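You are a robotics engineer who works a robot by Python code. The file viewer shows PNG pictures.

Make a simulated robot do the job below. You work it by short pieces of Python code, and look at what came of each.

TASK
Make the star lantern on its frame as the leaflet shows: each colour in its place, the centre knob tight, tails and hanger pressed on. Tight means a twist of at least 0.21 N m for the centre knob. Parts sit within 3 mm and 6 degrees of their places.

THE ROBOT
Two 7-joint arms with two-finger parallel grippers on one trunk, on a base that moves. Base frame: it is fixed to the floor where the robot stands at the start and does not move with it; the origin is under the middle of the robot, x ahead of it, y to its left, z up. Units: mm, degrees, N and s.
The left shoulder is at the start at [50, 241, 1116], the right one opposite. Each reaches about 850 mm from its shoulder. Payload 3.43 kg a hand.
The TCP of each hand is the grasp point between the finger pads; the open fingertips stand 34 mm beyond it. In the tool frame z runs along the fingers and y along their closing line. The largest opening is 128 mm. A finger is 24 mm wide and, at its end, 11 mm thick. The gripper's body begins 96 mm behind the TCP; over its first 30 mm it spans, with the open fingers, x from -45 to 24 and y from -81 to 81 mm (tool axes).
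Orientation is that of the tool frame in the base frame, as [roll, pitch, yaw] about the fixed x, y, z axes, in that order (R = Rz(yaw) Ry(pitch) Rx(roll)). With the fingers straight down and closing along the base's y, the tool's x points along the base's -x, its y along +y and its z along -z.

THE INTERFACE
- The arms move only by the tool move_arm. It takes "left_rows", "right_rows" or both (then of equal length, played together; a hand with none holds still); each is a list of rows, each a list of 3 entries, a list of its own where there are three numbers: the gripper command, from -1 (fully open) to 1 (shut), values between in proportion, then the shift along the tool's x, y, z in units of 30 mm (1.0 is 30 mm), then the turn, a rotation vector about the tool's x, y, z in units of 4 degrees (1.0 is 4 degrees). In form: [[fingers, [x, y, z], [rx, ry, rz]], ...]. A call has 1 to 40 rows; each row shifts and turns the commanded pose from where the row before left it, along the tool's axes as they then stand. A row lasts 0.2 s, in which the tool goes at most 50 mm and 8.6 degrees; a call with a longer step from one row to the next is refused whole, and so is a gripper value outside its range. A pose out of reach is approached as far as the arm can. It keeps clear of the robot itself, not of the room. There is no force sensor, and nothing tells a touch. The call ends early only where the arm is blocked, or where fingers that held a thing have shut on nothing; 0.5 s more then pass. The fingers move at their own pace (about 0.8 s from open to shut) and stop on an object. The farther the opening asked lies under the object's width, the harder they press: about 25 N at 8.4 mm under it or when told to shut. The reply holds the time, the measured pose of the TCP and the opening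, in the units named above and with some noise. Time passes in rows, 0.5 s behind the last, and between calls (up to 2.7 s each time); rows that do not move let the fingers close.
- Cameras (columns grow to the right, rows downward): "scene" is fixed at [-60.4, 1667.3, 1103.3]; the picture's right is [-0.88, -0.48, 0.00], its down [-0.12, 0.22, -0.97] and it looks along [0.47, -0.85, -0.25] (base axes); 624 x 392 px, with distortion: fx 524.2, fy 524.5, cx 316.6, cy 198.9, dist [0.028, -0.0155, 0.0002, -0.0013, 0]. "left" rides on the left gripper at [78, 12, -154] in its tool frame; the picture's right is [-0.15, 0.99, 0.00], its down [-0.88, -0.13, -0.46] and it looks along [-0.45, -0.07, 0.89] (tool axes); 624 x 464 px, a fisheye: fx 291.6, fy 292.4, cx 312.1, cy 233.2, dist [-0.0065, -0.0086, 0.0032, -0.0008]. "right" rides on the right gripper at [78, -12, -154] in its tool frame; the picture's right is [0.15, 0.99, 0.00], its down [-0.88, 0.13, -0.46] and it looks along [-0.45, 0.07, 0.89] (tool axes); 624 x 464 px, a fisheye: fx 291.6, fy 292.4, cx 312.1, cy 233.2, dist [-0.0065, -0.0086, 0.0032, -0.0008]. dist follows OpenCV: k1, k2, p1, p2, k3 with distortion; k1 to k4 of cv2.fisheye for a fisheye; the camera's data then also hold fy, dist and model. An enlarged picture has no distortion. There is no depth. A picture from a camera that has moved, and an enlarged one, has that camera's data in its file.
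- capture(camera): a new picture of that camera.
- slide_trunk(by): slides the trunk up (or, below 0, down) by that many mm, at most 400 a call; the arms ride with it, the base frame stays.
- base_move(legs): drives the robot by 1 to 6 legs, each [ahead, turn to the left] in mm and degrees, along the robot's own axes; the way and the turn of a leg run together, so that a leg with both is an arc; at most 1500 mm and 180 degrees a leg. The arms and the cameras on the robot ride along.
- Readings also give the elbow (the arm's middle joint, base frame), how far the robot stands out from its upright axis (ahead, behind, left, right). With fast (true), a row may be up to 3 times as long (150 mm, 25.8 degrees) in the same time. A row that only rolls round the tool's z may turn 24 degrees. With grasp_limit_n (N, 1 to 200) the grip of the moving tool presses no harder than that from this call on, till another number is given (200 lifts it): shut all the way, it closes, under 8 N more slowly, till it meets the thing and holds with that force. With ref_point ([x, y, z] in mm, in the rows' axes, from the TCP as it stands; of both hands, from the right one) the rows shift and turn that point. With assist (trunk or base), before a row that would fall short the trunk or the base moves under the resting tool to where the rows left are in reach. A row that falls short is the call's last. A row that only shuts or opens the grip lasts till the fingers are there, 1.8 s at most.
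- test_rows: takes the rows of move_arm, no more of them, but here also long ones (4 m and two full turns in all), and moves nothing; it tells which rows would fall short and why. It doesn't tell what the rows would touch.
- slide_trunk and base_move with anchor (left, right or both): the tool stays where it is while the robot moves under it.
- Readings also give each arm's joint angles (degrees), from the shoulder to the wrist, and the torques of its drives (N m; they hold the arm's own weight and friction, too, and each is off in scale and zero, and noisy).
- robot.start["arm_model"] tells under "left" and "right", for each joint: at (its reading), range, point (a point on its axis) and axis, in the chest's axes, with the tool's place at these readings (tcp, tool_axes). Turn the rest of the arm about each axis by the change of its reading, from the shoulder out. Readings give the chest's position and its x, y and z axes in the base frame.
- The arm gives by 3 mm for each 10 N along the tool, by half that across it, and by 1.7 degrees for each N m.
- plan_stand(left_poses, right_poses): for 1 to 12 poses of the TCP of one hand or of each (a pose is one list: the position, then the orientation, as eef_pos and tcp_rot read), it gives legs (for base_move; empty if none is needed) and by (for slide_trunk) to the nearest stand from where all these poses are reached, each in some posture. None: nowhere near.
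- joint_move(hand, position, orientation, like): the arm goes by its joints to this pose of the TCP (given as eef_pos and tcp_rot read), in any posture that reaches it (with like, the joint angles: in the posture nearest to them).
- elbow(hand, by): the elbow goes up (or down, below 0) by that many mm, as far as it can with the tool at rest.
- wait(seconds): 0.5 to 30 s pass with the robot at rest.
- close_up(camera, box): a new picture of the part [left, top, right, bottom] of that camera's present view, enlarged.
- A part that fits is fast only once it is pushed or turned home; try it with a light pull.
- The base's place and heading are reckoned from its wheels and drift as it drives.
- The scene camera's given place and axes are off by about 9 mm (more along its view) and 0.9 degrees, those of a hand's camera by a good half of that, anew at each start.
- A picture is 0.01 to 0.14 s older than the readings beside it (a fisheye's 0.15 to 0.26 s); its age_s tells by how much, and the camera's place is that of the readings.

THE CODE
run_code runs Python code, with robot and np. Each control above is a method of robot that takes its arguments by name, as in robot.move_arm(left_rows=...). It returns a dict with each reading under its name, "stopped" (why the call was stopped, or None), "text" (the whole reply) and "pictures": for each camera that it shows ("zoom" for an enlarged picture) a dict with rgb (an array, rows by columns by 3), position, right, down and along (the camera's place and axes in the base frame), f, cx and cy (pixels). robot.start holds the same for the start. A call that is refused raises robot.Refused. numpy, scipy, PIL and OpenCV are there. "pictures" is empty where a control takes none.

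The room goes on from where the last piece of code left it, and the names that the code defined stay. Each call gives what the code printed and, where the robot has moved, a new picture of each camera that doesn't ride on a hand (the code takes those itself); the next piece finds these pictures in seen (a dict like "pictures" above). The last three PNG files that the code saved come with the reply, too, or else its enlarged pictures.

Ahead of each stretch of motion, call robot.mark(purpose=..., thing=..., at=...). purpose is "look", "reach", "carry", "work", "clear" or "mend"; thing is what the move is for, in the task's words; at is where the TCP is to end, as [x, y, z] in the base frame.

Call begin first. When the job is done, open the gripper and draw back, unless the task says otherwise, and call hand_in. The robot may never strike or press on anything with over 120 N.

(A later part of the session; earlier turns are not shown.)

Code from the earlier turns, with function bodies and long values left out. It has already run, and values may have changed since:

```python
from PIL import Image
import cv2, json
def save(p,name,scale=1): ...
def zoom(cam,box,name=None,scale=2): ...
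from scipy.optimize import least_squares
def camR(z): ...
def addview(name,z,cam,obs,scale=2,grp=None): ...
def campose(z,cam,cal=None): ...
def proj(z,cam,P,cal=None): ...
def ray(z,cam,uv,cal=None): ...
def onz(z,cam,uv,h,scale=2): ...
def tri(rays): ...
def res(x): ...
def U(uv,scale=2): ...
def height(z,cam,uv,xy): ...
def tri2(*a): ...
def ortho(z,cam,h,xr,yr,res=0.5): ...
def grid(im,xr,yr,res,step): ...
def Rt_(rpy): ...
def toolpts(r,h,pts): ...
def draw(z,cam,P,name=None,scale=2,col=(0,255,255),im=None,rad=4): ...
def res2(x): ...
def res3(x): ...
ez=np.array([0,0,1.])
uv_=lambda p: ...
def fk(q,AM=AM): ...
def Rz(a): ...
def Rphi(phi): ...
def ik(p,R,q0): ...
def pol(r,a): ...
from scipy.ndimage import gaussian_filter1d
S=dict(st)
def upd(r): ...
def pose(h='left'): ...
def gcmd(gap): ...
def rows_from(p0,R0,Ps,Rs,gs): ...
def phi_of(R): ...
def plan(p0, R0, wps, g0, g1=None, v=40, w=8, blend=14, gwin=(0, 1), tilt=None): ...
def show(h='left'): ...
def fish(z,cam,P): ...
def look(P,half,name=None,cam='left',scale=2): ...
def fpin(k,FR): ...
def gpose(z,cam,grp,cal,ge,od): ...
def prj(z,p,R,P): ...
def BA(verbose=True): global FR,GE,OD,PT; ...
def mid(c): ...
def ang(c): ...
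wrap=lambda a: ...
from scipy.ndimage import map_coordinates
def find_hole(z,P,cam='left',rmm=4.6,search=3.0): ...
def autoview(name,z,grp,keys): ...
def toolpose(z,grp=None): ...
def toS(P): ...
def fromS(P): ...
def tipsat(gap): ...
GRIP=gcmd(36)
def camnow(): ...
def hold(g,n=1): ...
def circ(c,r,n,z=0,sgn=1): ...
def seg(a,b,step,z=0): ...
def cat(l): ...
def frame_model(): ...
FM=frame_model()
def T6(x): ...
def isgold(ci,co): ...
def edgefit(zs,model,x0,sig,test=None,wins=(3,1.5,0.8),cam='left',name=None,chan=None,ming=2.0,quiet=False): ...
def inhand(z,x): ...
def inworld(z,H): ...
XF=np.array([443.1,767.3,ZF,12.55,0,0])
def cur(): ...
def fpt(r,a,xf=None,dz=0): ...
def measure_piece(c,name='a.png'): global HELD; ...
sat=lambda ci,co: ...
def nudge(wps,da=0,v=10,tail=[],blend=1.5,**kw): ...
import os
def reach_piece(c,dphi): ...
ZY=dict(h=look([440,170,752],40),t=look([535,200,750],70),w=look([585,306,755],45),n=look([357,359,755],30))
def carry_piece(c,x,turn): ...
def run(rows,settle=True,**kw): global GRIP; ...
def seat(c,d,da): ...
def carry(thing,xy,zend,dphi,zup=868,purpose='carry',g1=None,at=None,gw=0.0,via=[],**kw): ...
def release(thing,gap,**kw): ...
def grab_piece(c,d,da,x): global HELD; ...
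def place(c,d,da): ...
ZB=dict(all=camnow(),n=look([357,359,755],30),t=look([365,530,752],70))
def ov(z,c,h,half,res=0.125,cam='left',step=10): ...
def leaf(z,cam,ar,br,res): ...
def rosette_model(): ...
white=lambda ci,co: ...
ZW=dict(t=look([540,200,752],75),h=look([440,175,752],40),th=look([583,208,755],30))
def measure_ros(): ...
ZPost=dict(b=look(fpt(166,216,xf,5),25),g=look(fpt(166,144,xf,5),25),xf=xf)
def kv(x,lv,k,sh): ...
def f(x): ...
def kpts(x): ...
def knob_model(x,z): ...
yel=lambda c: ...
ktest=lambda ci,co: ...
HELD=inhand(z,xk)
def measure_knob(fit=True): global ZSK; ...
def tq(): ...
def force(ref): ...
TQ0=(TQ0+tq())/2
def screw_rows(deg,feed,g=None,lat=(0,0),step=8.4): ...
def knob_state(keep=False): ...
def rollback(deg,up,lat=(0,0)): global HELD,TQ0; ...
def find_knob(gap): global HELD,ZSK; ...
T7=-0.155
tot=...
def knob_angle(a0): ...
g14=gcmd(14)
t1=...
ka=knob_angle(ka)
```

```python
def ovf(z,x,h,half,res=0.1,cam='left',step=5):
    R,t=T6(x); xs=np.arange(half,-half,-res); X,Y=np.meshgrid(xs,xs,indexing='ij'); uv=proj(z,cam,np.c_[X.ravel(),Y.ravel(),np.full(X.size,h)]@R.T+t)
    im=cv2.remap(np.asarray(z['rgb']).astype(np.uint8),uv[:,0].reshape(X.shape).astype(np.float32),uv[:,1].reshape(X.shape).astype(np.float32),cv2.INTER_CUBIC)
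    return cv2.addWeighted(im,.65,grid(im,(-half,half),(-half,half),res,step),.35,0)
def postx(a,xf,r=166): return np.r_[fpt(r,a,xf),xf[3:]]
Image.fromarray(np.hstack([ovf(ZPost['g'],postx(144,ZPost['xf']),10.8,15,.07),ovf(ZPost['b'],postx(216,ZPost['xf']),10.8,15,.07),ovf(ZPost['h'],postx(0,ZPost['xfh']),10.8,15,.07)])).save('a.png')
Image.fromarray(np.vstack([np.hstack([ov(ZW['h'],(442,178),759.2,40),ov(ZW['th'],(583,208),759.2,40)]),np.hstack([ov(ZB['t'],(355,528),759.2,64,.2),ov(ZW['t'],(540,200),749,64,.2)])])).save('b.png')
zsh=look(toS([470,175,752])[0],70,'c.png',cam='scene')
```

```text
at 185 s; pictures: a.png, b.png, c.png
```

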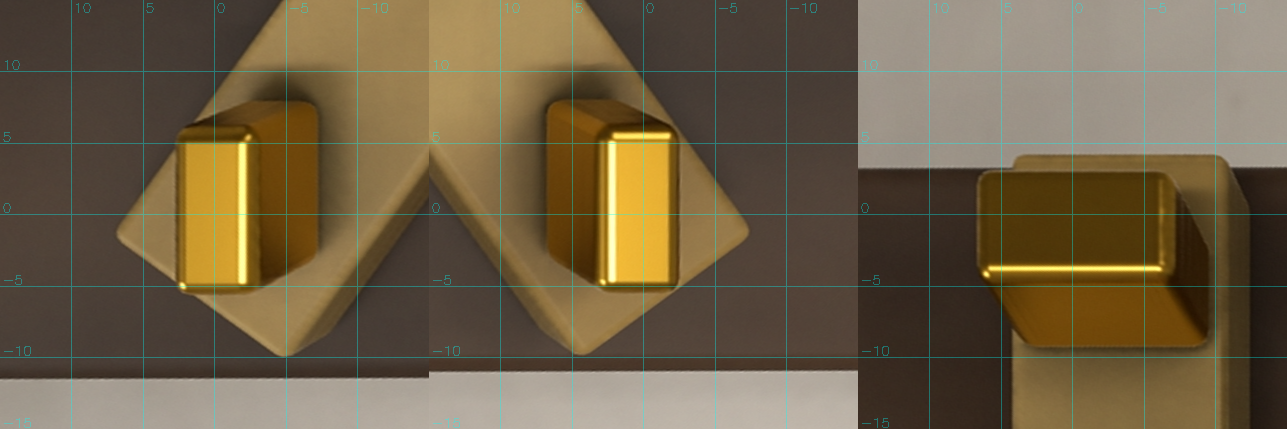

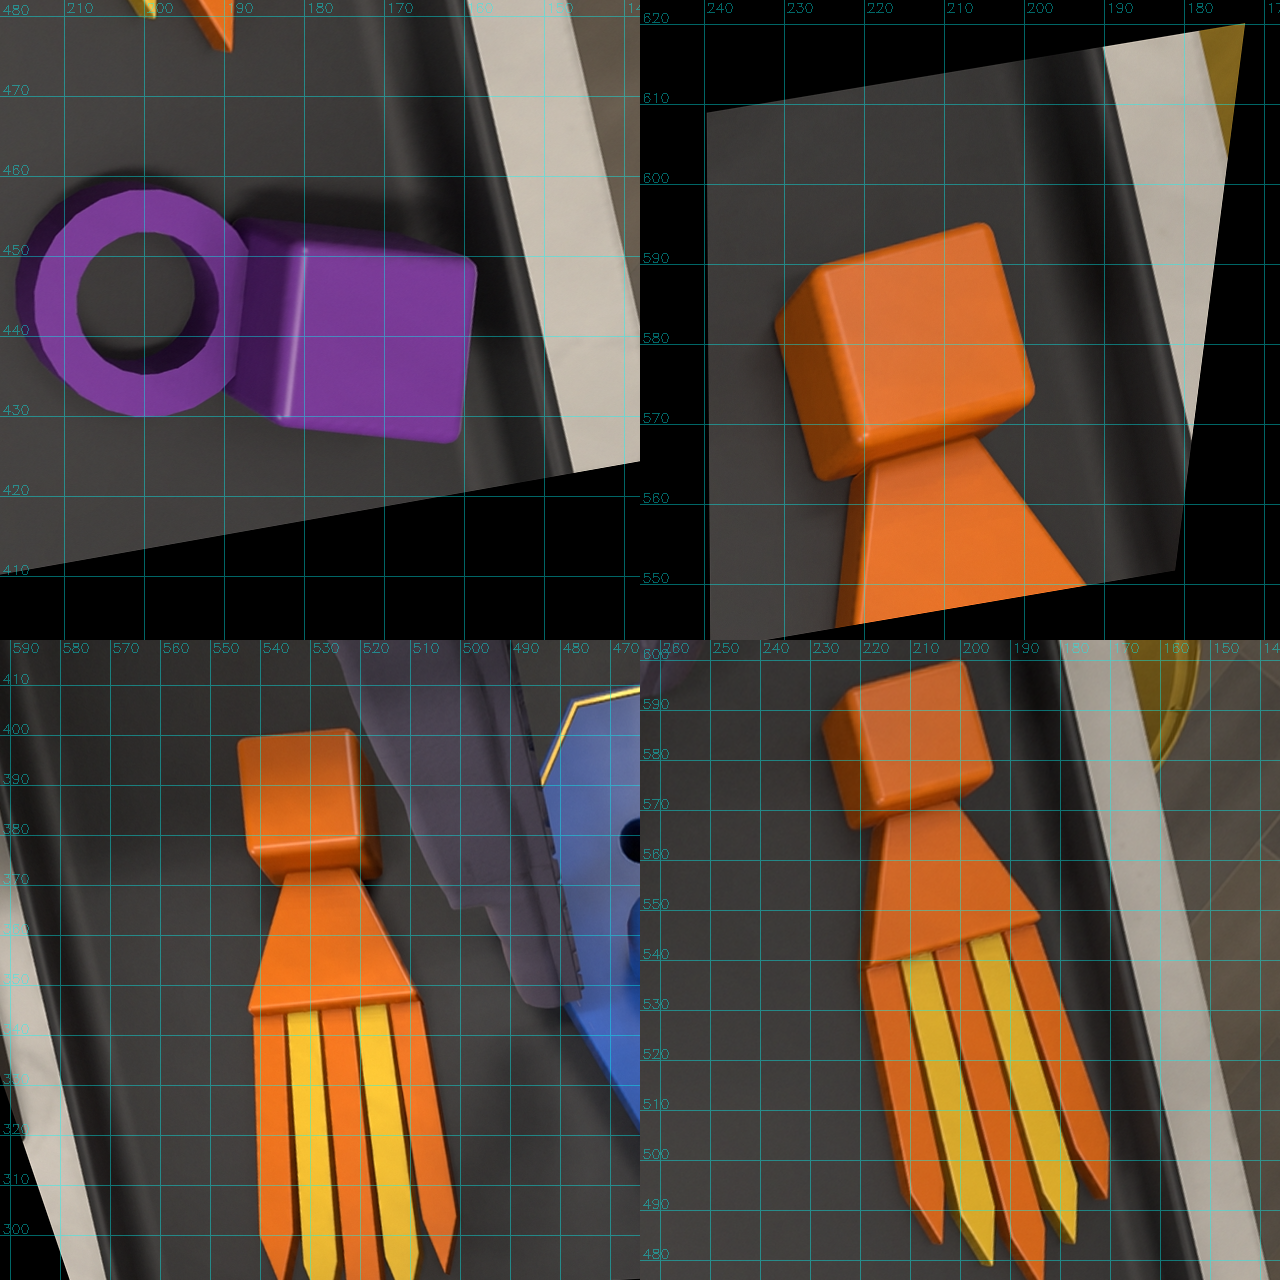

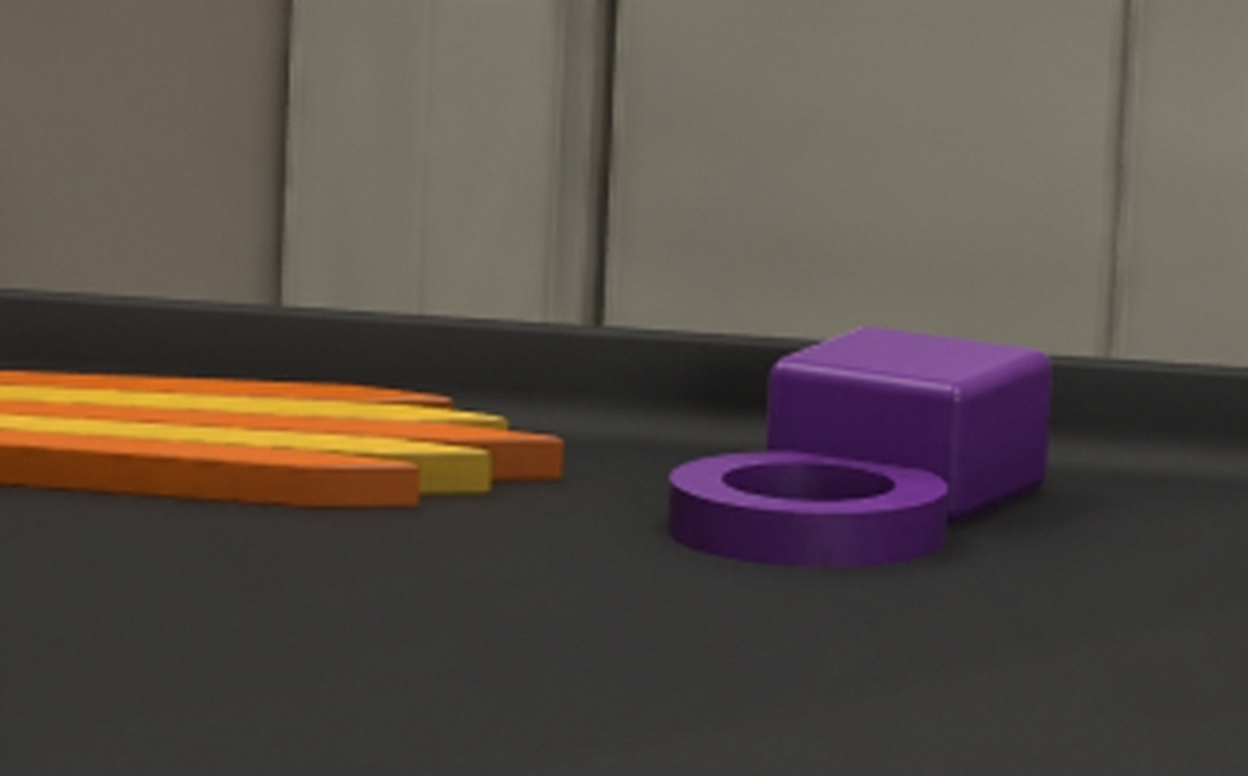

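```python
release('centre knob',42)
XF[:4]=[440.2,768.5,762.5,12.35]
p,R=cur(); dphi=84.3-phi_of(R); print(dphi)
print(robot.test_rows(left_rows=plan(p,R,[(p[0],p[1],866,0),(440.5,172.5,866,dphi),(440.5,172.5,783,dphi)],GRIP,v=40,w=8.4))['text'])
carry('hanger',(440.5,172.5),800,dphi,zup=866,purpose='reach',g1=gcmd(33),gw=0.3,at=[440,172.5,783.5])
zh=look([440,175,752],42,'b.png'); zsh=look(toS([440,175,760])[0],45,'c.png',cam='scene'); look(toS(fpt(0,0)+[0,0,10])[0],150,'a.png',cam='scene');
```

```text
t 186.4 stop None [440.1 768.6 823.7] [-179.9, 0.3, 67.4] phi -112.6 gap 41.7 
 q [58.3, 98.8, -73.1, 96.5, 93.3, -75.4, -104.8] tq [2.95, 5.62, 6.66, -0.14, -0.11, 0.21, -0.17] elbow [148.6, 786.4, 1136.8] chest [27.0, 252.3, 1114.8] [28.9, 254.7, -10.0]
 cur [439.58 768.35 824.17] CMD [440.98 767.84 820.5 ] err [-1.4   0.52  3.67] [-0.22  0.25 -0.07]
196.87268366038904
every row is in reach
rows 28
t 193.4 stop None [439.7 172.  796.3] [-179.8, 0.1, -96.2] phi 83.8 gap 32.8 
 q [65.6, 10.3, -76.1, 92.1, 65.8, -99.3, 170.7] tq [12.42, -2.89, 6.13, 2.42, -0.07, 0.11, -0.15] elbow [403.2, 467.5, 994.0] chest [27.0, 252.3, 1115.0] [28.9, 254.7, -10.0]
 cur [438.78 172.09 796.94] CMD [440.5 172.5 800. ] err [-1.72 -0.41 -3.06] [ 0.04 -0.2  -0.38]
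at 193 s; pictures: scene, b.png, c.png, a.png
```

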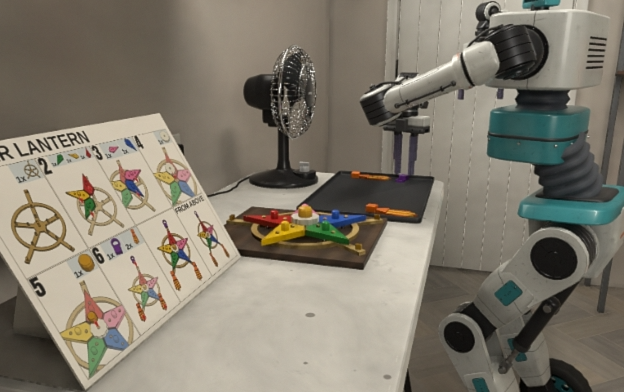

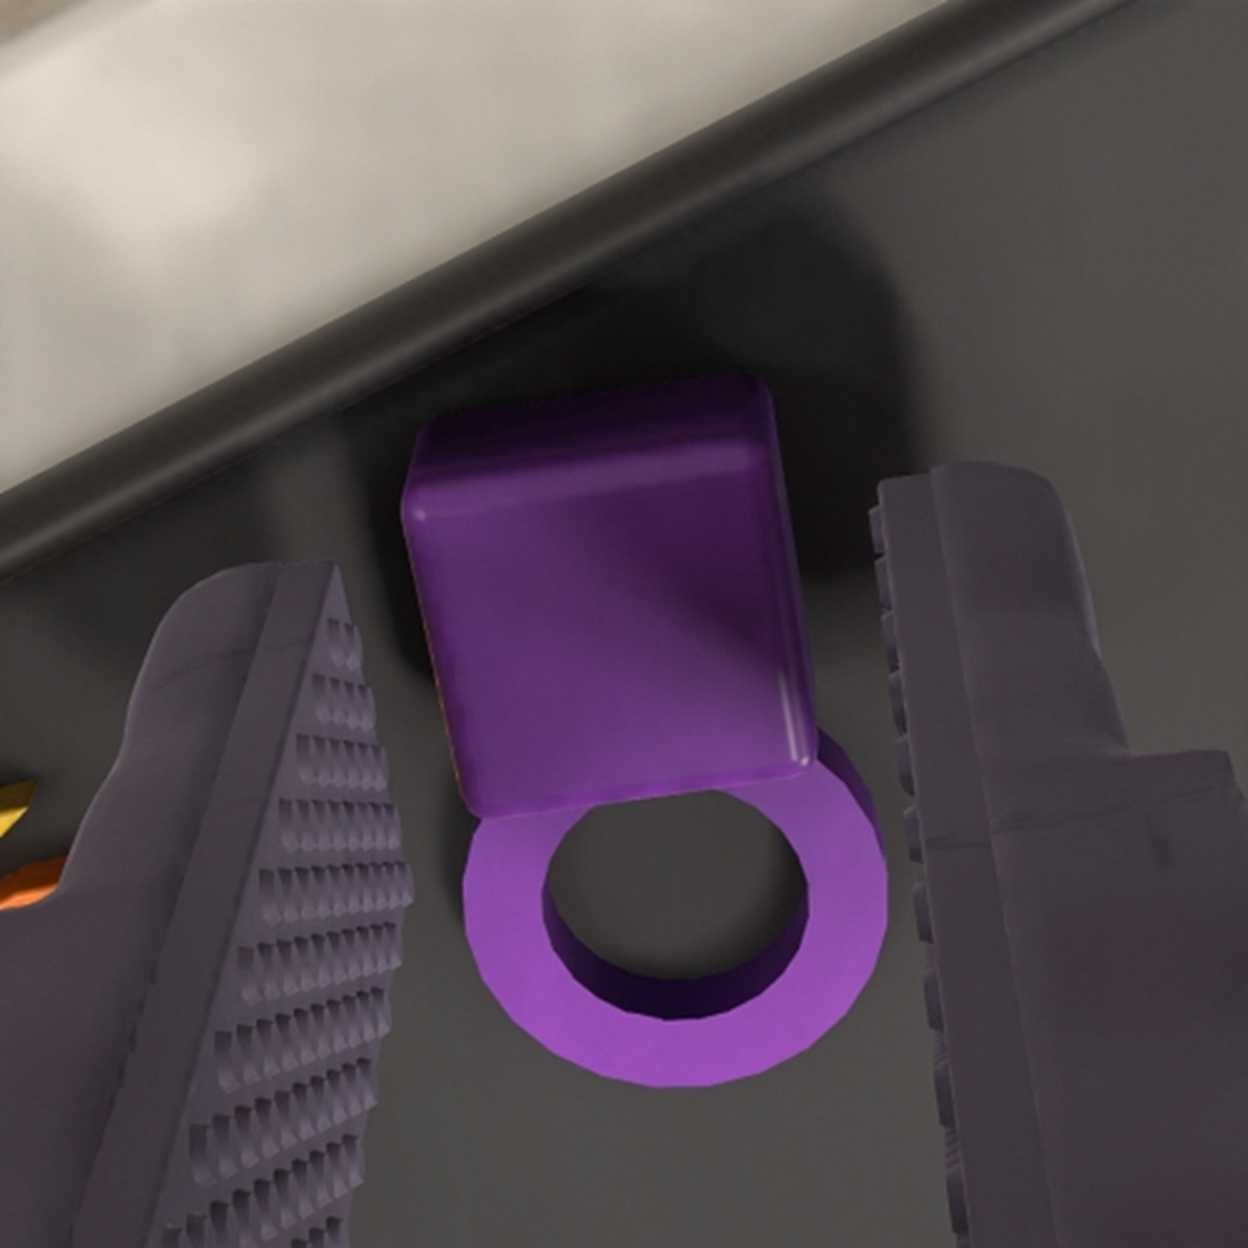

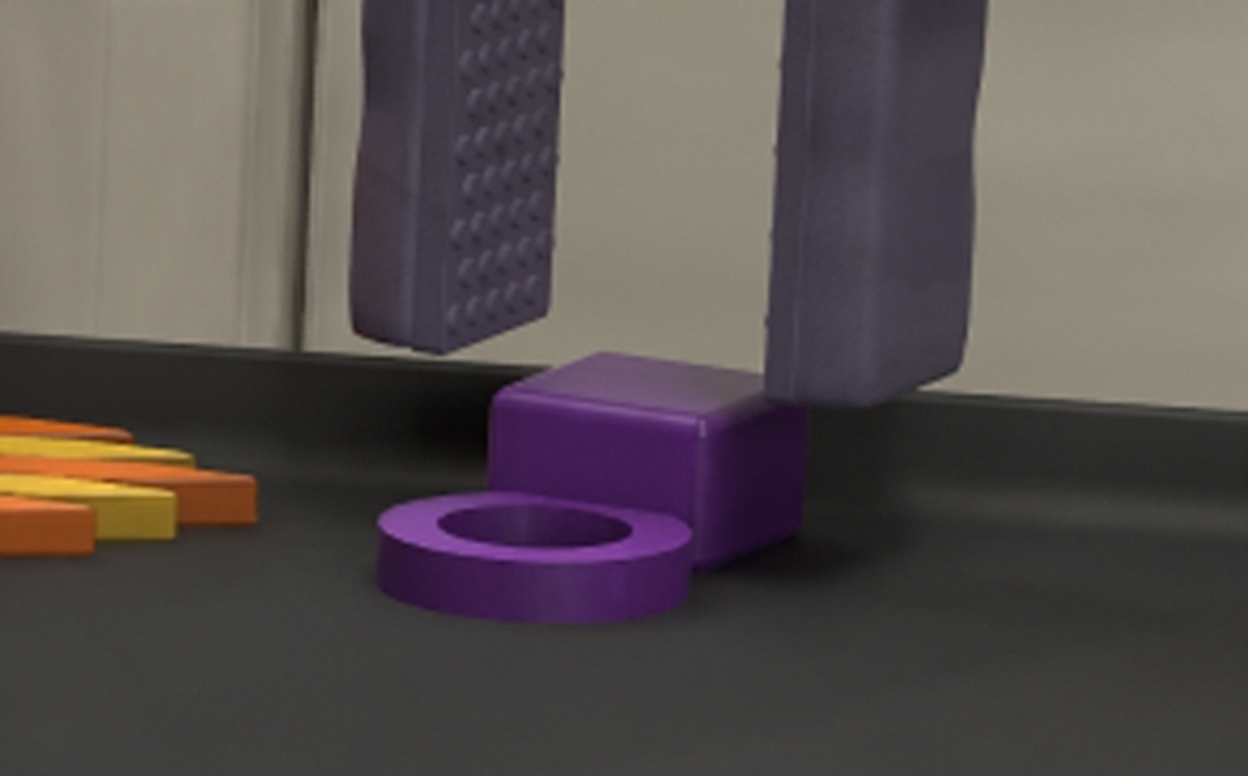

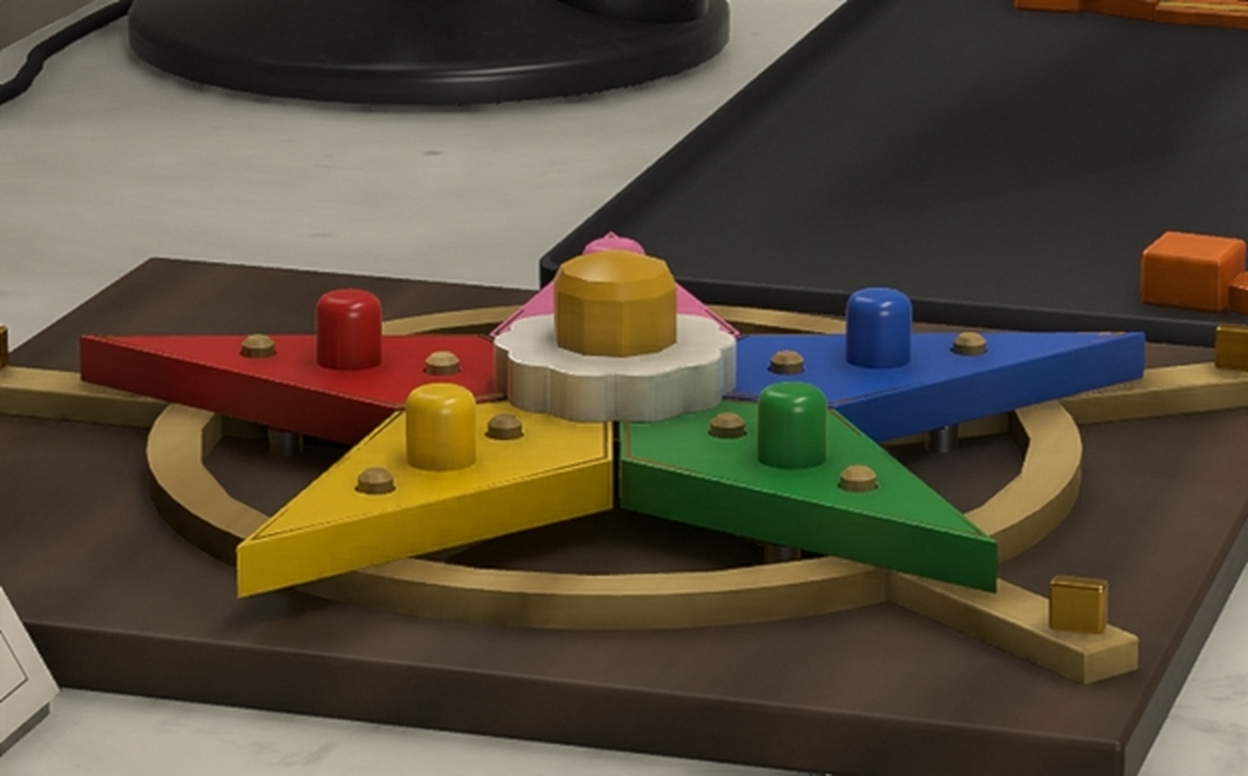

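```python
def box_model(x,z,w,h,er=1.3,skip=(),cam='left',l=None):
    R,t=T6(x); c=(campose(z,cam)[0]-t)@R; out=[]; l=l or w
    for k in range(4):
        Q=Rz(90*k); ck=c@Q; a,b=((l,w) if k%2==0 else (w,l)); vis=ck[0]>a/2
        if vis and k in skip: continue
        e=np.array([a/2-er,er if vis else h-er]); v=np.array([ck[0],ck[2]])-e; v/=np.linalg.norm(v); n=np.array([v[1],-v[0]]); q=e+er*n
        P,N=seg((q[0],-b/2+2.5),(q[0],b/2-2.5),0.7,q[1]); out.append((P@Q.T,N@Q.T))
    return out
def hanger_model(x,z,sh):
    R,t=T6(x); c=(campose(z,'left')[0]-t)@R; l=box_model(x,z,sh[0],15,skip=(0,))
    P,N=circ((sh[1],0),sh[2],60,6); vis=((c-P)*N).sum(1)>0; P[vis,2]=0; m=P[:,0]>18; l.append((P[m],N[m]))
    P,N=circ((sh[1],0),sh[3],40,6,-1); vis=((c-P)*N).sum(1)>0; P[vis,2]=0; m=P[:,0]>19; l.append((P[m],N[m]))
    return cat(l)
pur=lambda c:200*(c[:,2]-c[:,1])/(c[:,2]+c[:,1]+20)
ptest=lambda ci,co: ci[2]>1.55*ci[1] and co[2]<1.45*co[1]+3
HS=np.array([23,24.5,14.8,9.3]); xh=np.array([439.5,170.5,743.5,84.3,0,0])
def edge_pts(z,P,N,chan,test,win):
    im=cv2.GaussianBlur(np.asarray(z['rgb']).astype(np.float32),(0,0),0.7); a=proj(z,'left',P); tg=proj(z,'left',P+np.cross(ez,N)*.1)-a; tg/=np.linalg.norm(tg,axis=1)[:,None]
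    n=np.c_[tg[:,1],-tg[:,0]]; sc=((proj(z,'left',P+N)-a)*n).sum(1); n*=np.sign(sc)[:,None]; I=[];Q=[]
    for i in range(len(P)):
        w=win*abs(sc[i]); tt=np.arange(-w-3,w+3.01,.1); xy=a[i]+tt[:,None]*n[i]; c=np.array([map_coordinates(im[...,k],[xy[:,1],xy[:,0]],order=1) for k in range(3)]).T
        dv=-gaussian_filter1d(chan(c),6,order=1); j=30+np.argmax(dv[30:-30])
        if test(c[j-28],c[j+28]): I.append(i);Q.append(xy[j])
    return np.array(I),np.array(Q),n[I]
v=np.r_[xh[:4],HS]
for win in (2.5,1,.6):
    x=np.r_[v[:4],0,0]; P,N=hanger_model(x,zh,v[4:]); R,t=T6(x); I,Q,n=edge_pts(zh,P@R.T+t,N@R.T,pur,ptest,win); nP=len(P)
    def f(u):
        x=np.r_[u[:4],0,0]; P,N=hanger_model(x,zh,u[4:]); R,t=T6(x)
        if len(P)!=nP: return np.full(len(I)+1,50.)
        return np.r_[((proj(zh,'left',P[I]@R.T+t)-Q)*n).sum(1),(u[2]-743.5)/.1]
    s_=least_squares(f,v,loss='soft_l1',f_scale=.5); v=s_.x; print(v,len(I),np.median(np.abs(s_.fun)))
HS=v[4:]; xh=np.r_[v[:4],0,0]
xh=edgefit([zh],hanger_model(xh,zh,HS),xh,[3,3,1,5,.2,.2],ptest,wins=(1,.6),chan=pur,name='b.png')
for zz in (ZW['h'],ZY['h']): edgefit([zz],hanger_model(xh,zz,HS),xh,[3,3,3,5,.2,.2],ptest,wins=(2.5,1,.6),chan=pur)
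p,R=toolpose(zh); print('tool',p,phi_of(R),inhand(zh,xh)[1])
im=ovf(zh,xh,7.5,40,.08,step=10)
for s1 in (1,-1): cv2.rectangle(im,(int((40-s1*16.5)/.08),int((40-13.5)/.08)),(int((40-s1*27.5)/.08),int((40+10.5)/.08)),(255,255,0),1)
Image.fromarray(im).save('a.png')
```

```text
[439.49 170.41 743.47  84.3   23.05  24.45  14.79   9.28] 158 2.709007970173263
[439.49 170.41 743.47  84.3   23.05  24.45  14.79   9.28] 152 2.6620170461243173
[439.49 170.41 743.47  84.3   23.05  24.45  14.79   9.28] 121 1.8568220592004505
fit [439.09 168.85 745.83  84.28  -0.93   0.18] n 119 med 0.52 sd [0.08 0.17 0.34 0.11 0.13 0.16]
fit [439.23 171.17 745.53  83.55  -0.56  -0.44] n 140 med 0.64 sd [0.07 0.11 0.15 0.09 0.16 0.15]
fit [441.33 171.24 747.02  84.19  -0.81  -1.01] n 134 med 0.80 sd [0.05 0.06 0.12 0.08 0.17 0.14]
tool [437.86 172.18 797.58] 84.031855980664 [ 3.21 -1.39 51.75]
at 193 s; pictures: b.png, a.png
```

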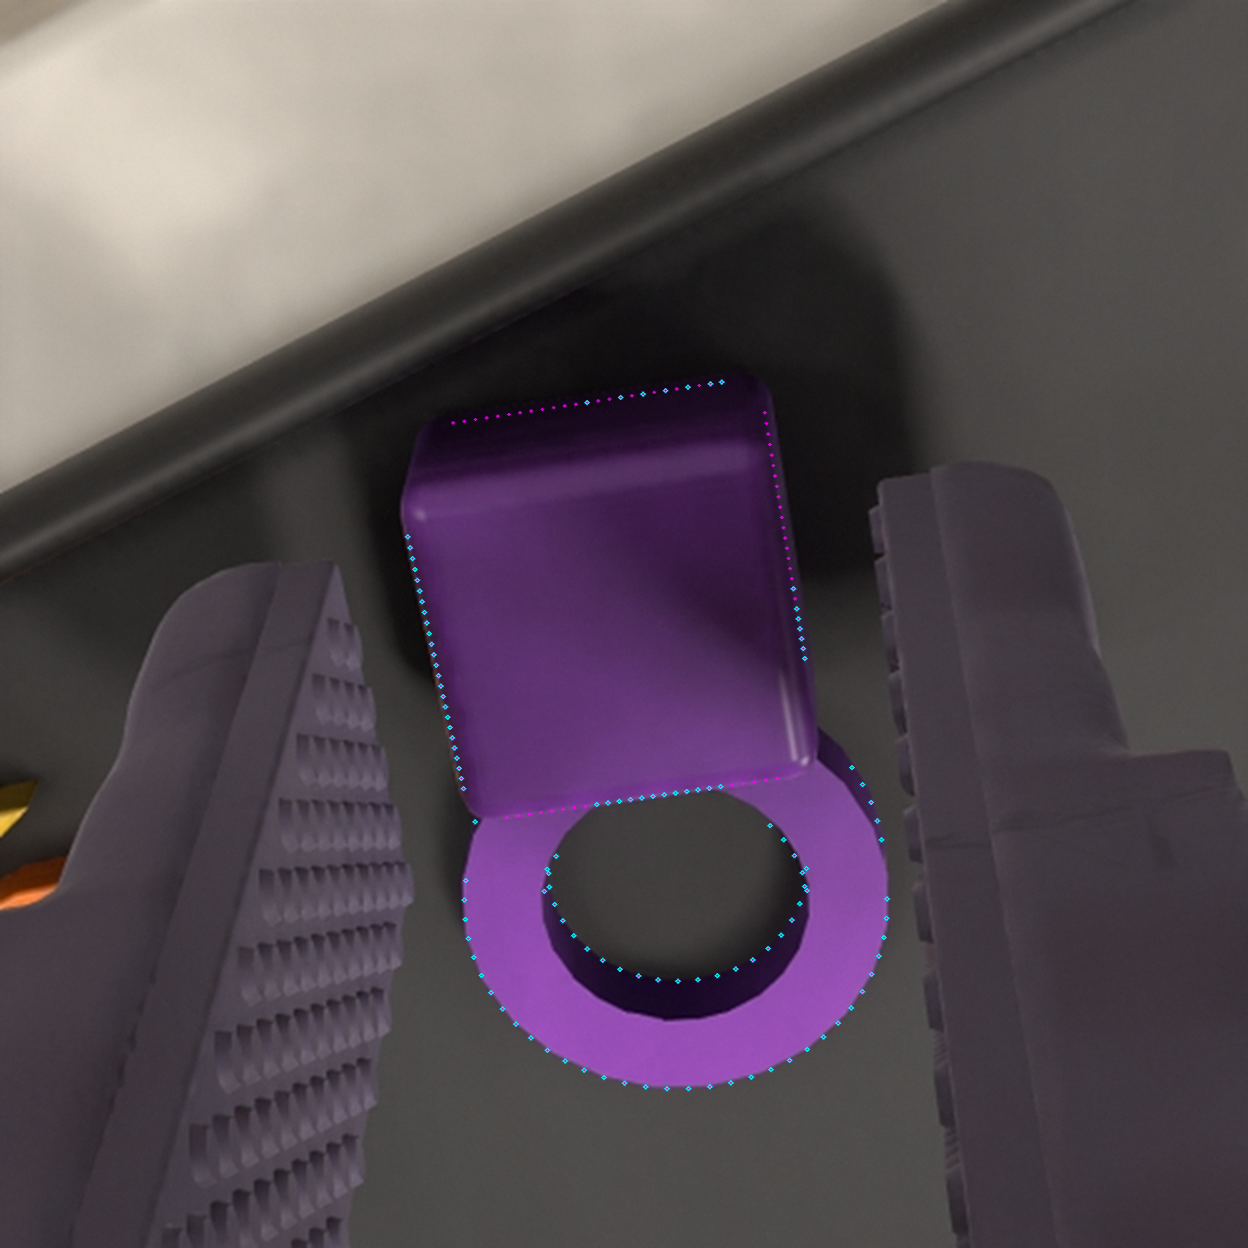

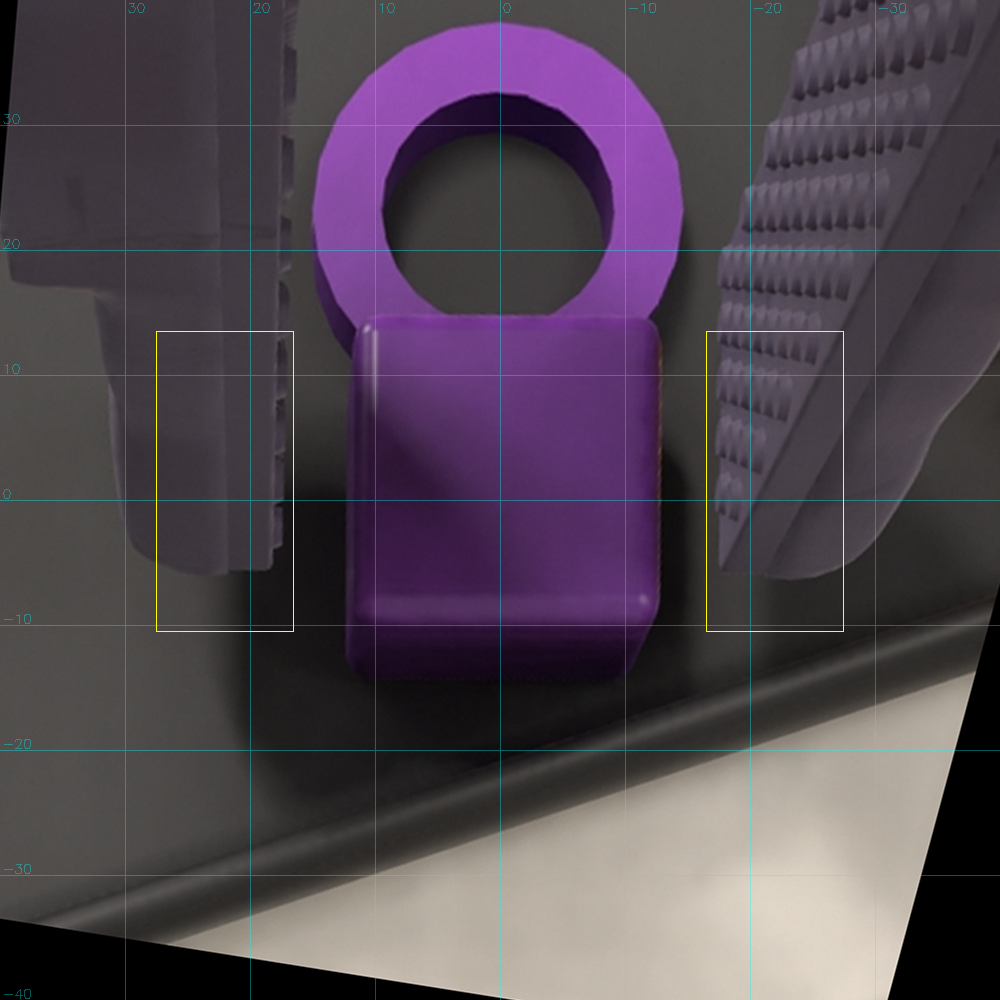

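```python
def box_model(x,z,w,h,er=1.3,skip=(),cam='left',l=None):
    R,t=T6(x); c=(campose(z,cam)[0]-t)@R; out=[]; l=l or w
    for k in range(4):
        Q=Rz(90*k); ck=c@Q; a,b=((l,w) if k%2==0 else (w,l)); vis=ck[0]>11.7
        if vis and k in skip: continue
        e=np.array([a/2-er,er if vis else h-er]); v=np.array([ck[0],ck[2]])-e; v/=np.linalg.norm(v); n=np.array([v[1],-v[0]]); q=e+er*n
        P,N=seg((q[0],-9),(q[0],9),0.7,q[1]); out.append((P@Q.T,N@Q.T))
    return out
def hanger_model(x,z,sh):
    R,t=T6(x); c=(campose(z,'left')[0]-t)@R; l=box_model(x,z,sh[0],sh[4],skip=(0,))
    for r,r0,n,sg in ((sh[2],15,60,1),(sh[3],9.3,40,-1)):
        P,N=circ((sh[1],0),r,n,sh[5],sg); P0,_=circ((24,0),r0,n,6,sg); vis=((c-P0)*N).sum(1)>0; P[vis,2]=0; m=P0[:,0]>18; l.append((P[m],N[m]))
    return cat(l)
def shapefit(zs,model,sh,xs,chan,test,shsig):
    sh0=np.array(sh,float); ns=len(sh); v=np.r_[sh0,np.array(xs)[:,:4].ravel()]
    for win in (2.5,1.2,.6):
        M=[]
        for i,z in enumerate(zs):
            x=np.r_[v[ns+4*i:ns+4*i+4],0,0]; P,N=model(x,z,v[:ns]); R,t=T6(x); M.append((x,*edge_pts(z,P@R.T+t,N@R.T,chan,test,win)))
        def f(u):
            r=[(u[:ns]-sh0)/shsig]
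            for i,(z,(x0,I,Q,n)) in enumerate(zip(zs,M)):
                x=np.r_[u[ns+4*i:ns+4*i+4],0,0]; P,N=model(x0,z,u[:ns]); R,t=T6(x); r+=[((proj(z,'left',P[I]@R.T+t)-Q)*n).sum(1),[(x[2]-743.5)/.7]]
            return np.concatenate(r)
        s_=least_squares(f,v,loss='soft_l1',f_scale=.7); v=s_.x
    print('shape',v[:ns],'med',np.median(np.abs(s_.fun)),'\n',v[ns:].reshape(-1,4)); return v[:ns],[np.r_[a,0,0] for a in v[ns:].reshape(-1,4)]
pur=lambda c:(c[:,2]-c[:,1])*200/(c[:,2]+c[:,1]+120)
HS,xs=shapefit([zh,ZW['h'],ZY['h']],hanger_model,[23.3,24.3,15,9.4,15,6],[[439.2,169.8,743.5,84.3],[438.5,170,743.5,84],[440.3,170,743.5,84.3]],pur,ptest,np.array([2,2,2,2,.5,.5]))
xh=edgefit([zh],hanger_model(xs[0],zh,HS),xs[0],[3,3,1,5,.2,.2],ptest,wins=(1,.6),chan=pur,name='b.png',ming=1)
print(inhand(zh,xh)[1]); tp,tR=toolpose(zh)
def boxpts(x,w=23.4,h=15): R,t=T6(x); return np.array([[a*w/2,b*w/2,c] for a in(1,-1) for b in(1,-1) for c in(0,h)])@R.T+t
draw(zsh,'scene',toS(np.r_[boxpts(xh),tp+tipsat(33.5)@tR.T]),'c.png'); os.remove('a.png')
```

```text
shape [23.9  24.43 15.    9.27 15.19  5.78] med 0.19652874292598554 
 [[438.99 169.32 744.35  83.68]
 [438.74 170.02 742.87  84.  ]
 [440.05 170.36 743.48  83.84]]
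fit [438.99 169.29 744.39  83.72  -0.01  -0.09] n 154 med 0.20 sd [0.03 0.08 0.18 0.07 0.11 0.13]
[ 2.78 -1.24 53.19]
at 193 s; pictures: b.png, c.png
```

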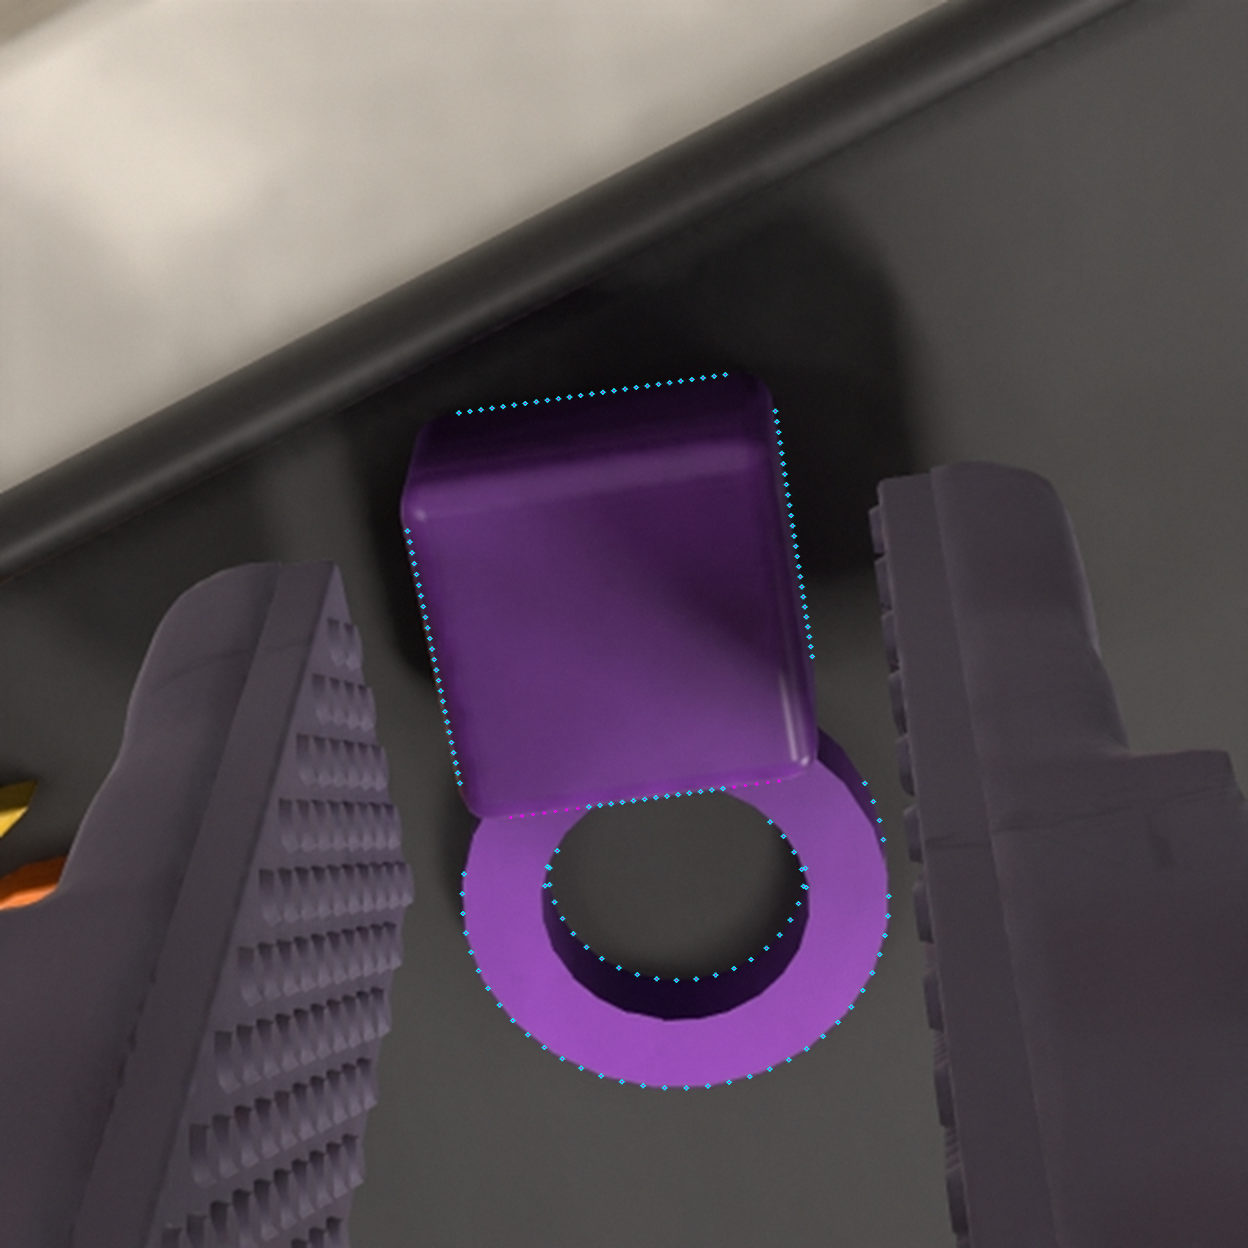

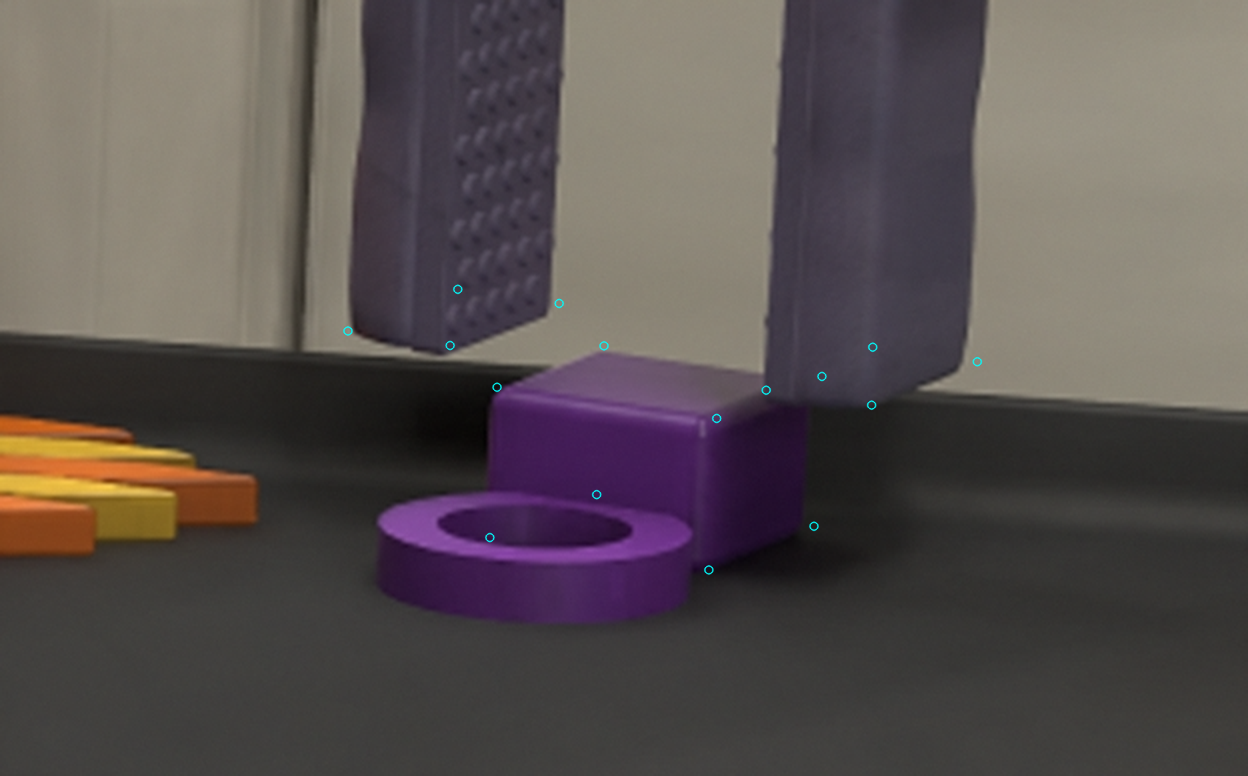

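```python
p,R=toolpose(zh); d=R@np.array([0.6,-1.0,13.0])
run(plan(p,R,[(p[0]+d[0],p[1]+d[1],p[2]+d[2]*.4,-.3),(*(p+d),-.3)],GRIP,v=10,blend=2)+hold(GRIP)+hold(1),settle=False)
z=look(xh[:3]+[0,5,8],42); xh=edgefit([z],hanger_model(xh,z,HS),xh,[3,3,.7,5,.2,.2],ptest,wins=(3,1.5,.6),chan=pur,name='b.png',ming=1); HELD=inhand(z,xh); print(HELD[1])
assert 21<S['left_finger_gap']<25 and 37<HELD[1][2]<43
t=fpt(166,0); dphi=XF[3]-xh[3]; off=Rphi(phi_of(cur()[1])+dphi)@HELD[1]
carry('hanger',t-off,(t-off)[2]+15,dphi,zup=868,at=t-off)
def measure_blk(a,model,chan,test,zc=(90,170),refit=False):
    x0=inworld(camnow(),HELD); zh=look(x0[:3]+[0,0,8],42)
    xp=edgefit([zh],model(x0,zh),x0,[3,3,3 if refit else .3,5,.3,.3],test,wins=(2,1,.6),chan=chan,name='b.png',ming=1)
    xf=edgefit([look(fpt(zc[0],a),zc[1])],FM,XF,[5,5,1,2,.2,.2],isgold,wins=(4,3,1.5,.8),name='a.png')
    xx=xp if refit else x0; d=fpt(166,a,xf)-xx[:3]; da=wrap(xf[3]-xp[3]); print('in-hand change',xp-x0,'\nto go',d,'turn %.2f'%da,'tilt vs frame',xx[4:]-xf[4:])
    global ZSK; ZSK=look(toS(fpt(166,a)+[0,0,10])[0],40,'c.png',cam='scene'); return d,da,xf,xp
mh=lambda **k: measure_blk(0,lambda x,z:hanger_model(x,z,HS),pur,ptest,zc=(80,115),**k)
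d,da,xf,xp=mh(); TQ0=tq()
```

```text
t 194.8 stop None [439.8 170.5 784.5] [-179.8, 0.1, -96.2] phi 83.8 gap 22.9 
 q [64.6, 10.2, -76.8, 91.1, 64.7, -98.1, 170.0] tq [12.1, -3.05, 6.08, 2.5, -0.11, 0.13, -0.17] elbow [401.7, 466.9, 988.7] chest [27.0, 252.3, 1115.0] [28.9, 254.7, -10.0]
 cur [439.44 170.79 784.75] CMD [441.44 171.8  787.  ] err [-2.   -1.02 -2.25] [ 0.09 -0.41 -0.11]
fit [438.9  169.07 744.04  83.72  -0.01  -0.18] n 112 med 0.19 sd [0.05 0.09 0.2  0.1  0.11 0.15]
[ 2.09  0.11 40.95]
rows 22
t 200.1 stop None [604.3 804.5 816.2] [179.7, -0.1, -167.2] phi 12.8 gap 22.9 
 q [70.5, 61.5, -65.7, 39.7, 78.5, -87.5, -0.8] tq [10.62, 3.73, 4.32, 0.96, -0.08, 0.08, -0.13] elbow [318.6, 712.7, 1068.8] chest [27.8, 251.4, 1116.7] [28.9, 254.7, -10.0]
 cur [605.13 804.09 816.41] CMD [604.42 804.35 818.45] err [ 0.71 -0.26 -2.04] [0.22 0.15 0.32]
fit [604.16 803.39 774.69  12.6    0.03   0.09] n 103 med 0.45 sd [0.09 0.04 0.18 0.1  0.2  0.12]
fit [442.06 768.33 762.61  12.46   0.01  -0.  ] n 121 med 0.09 sd [0.1  0.11 0.15 0.06 0.14 0.18]
in-hand change [ 0.35 -0.05 -0.99 -0.02 -0.14 -0.16] 
to go [  0.34   0.7  -13.06] turn -0.14 tilt vs frame [0.16 0.25]
at 200 s; pictures: scene, b.png, a.png, c.png
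```

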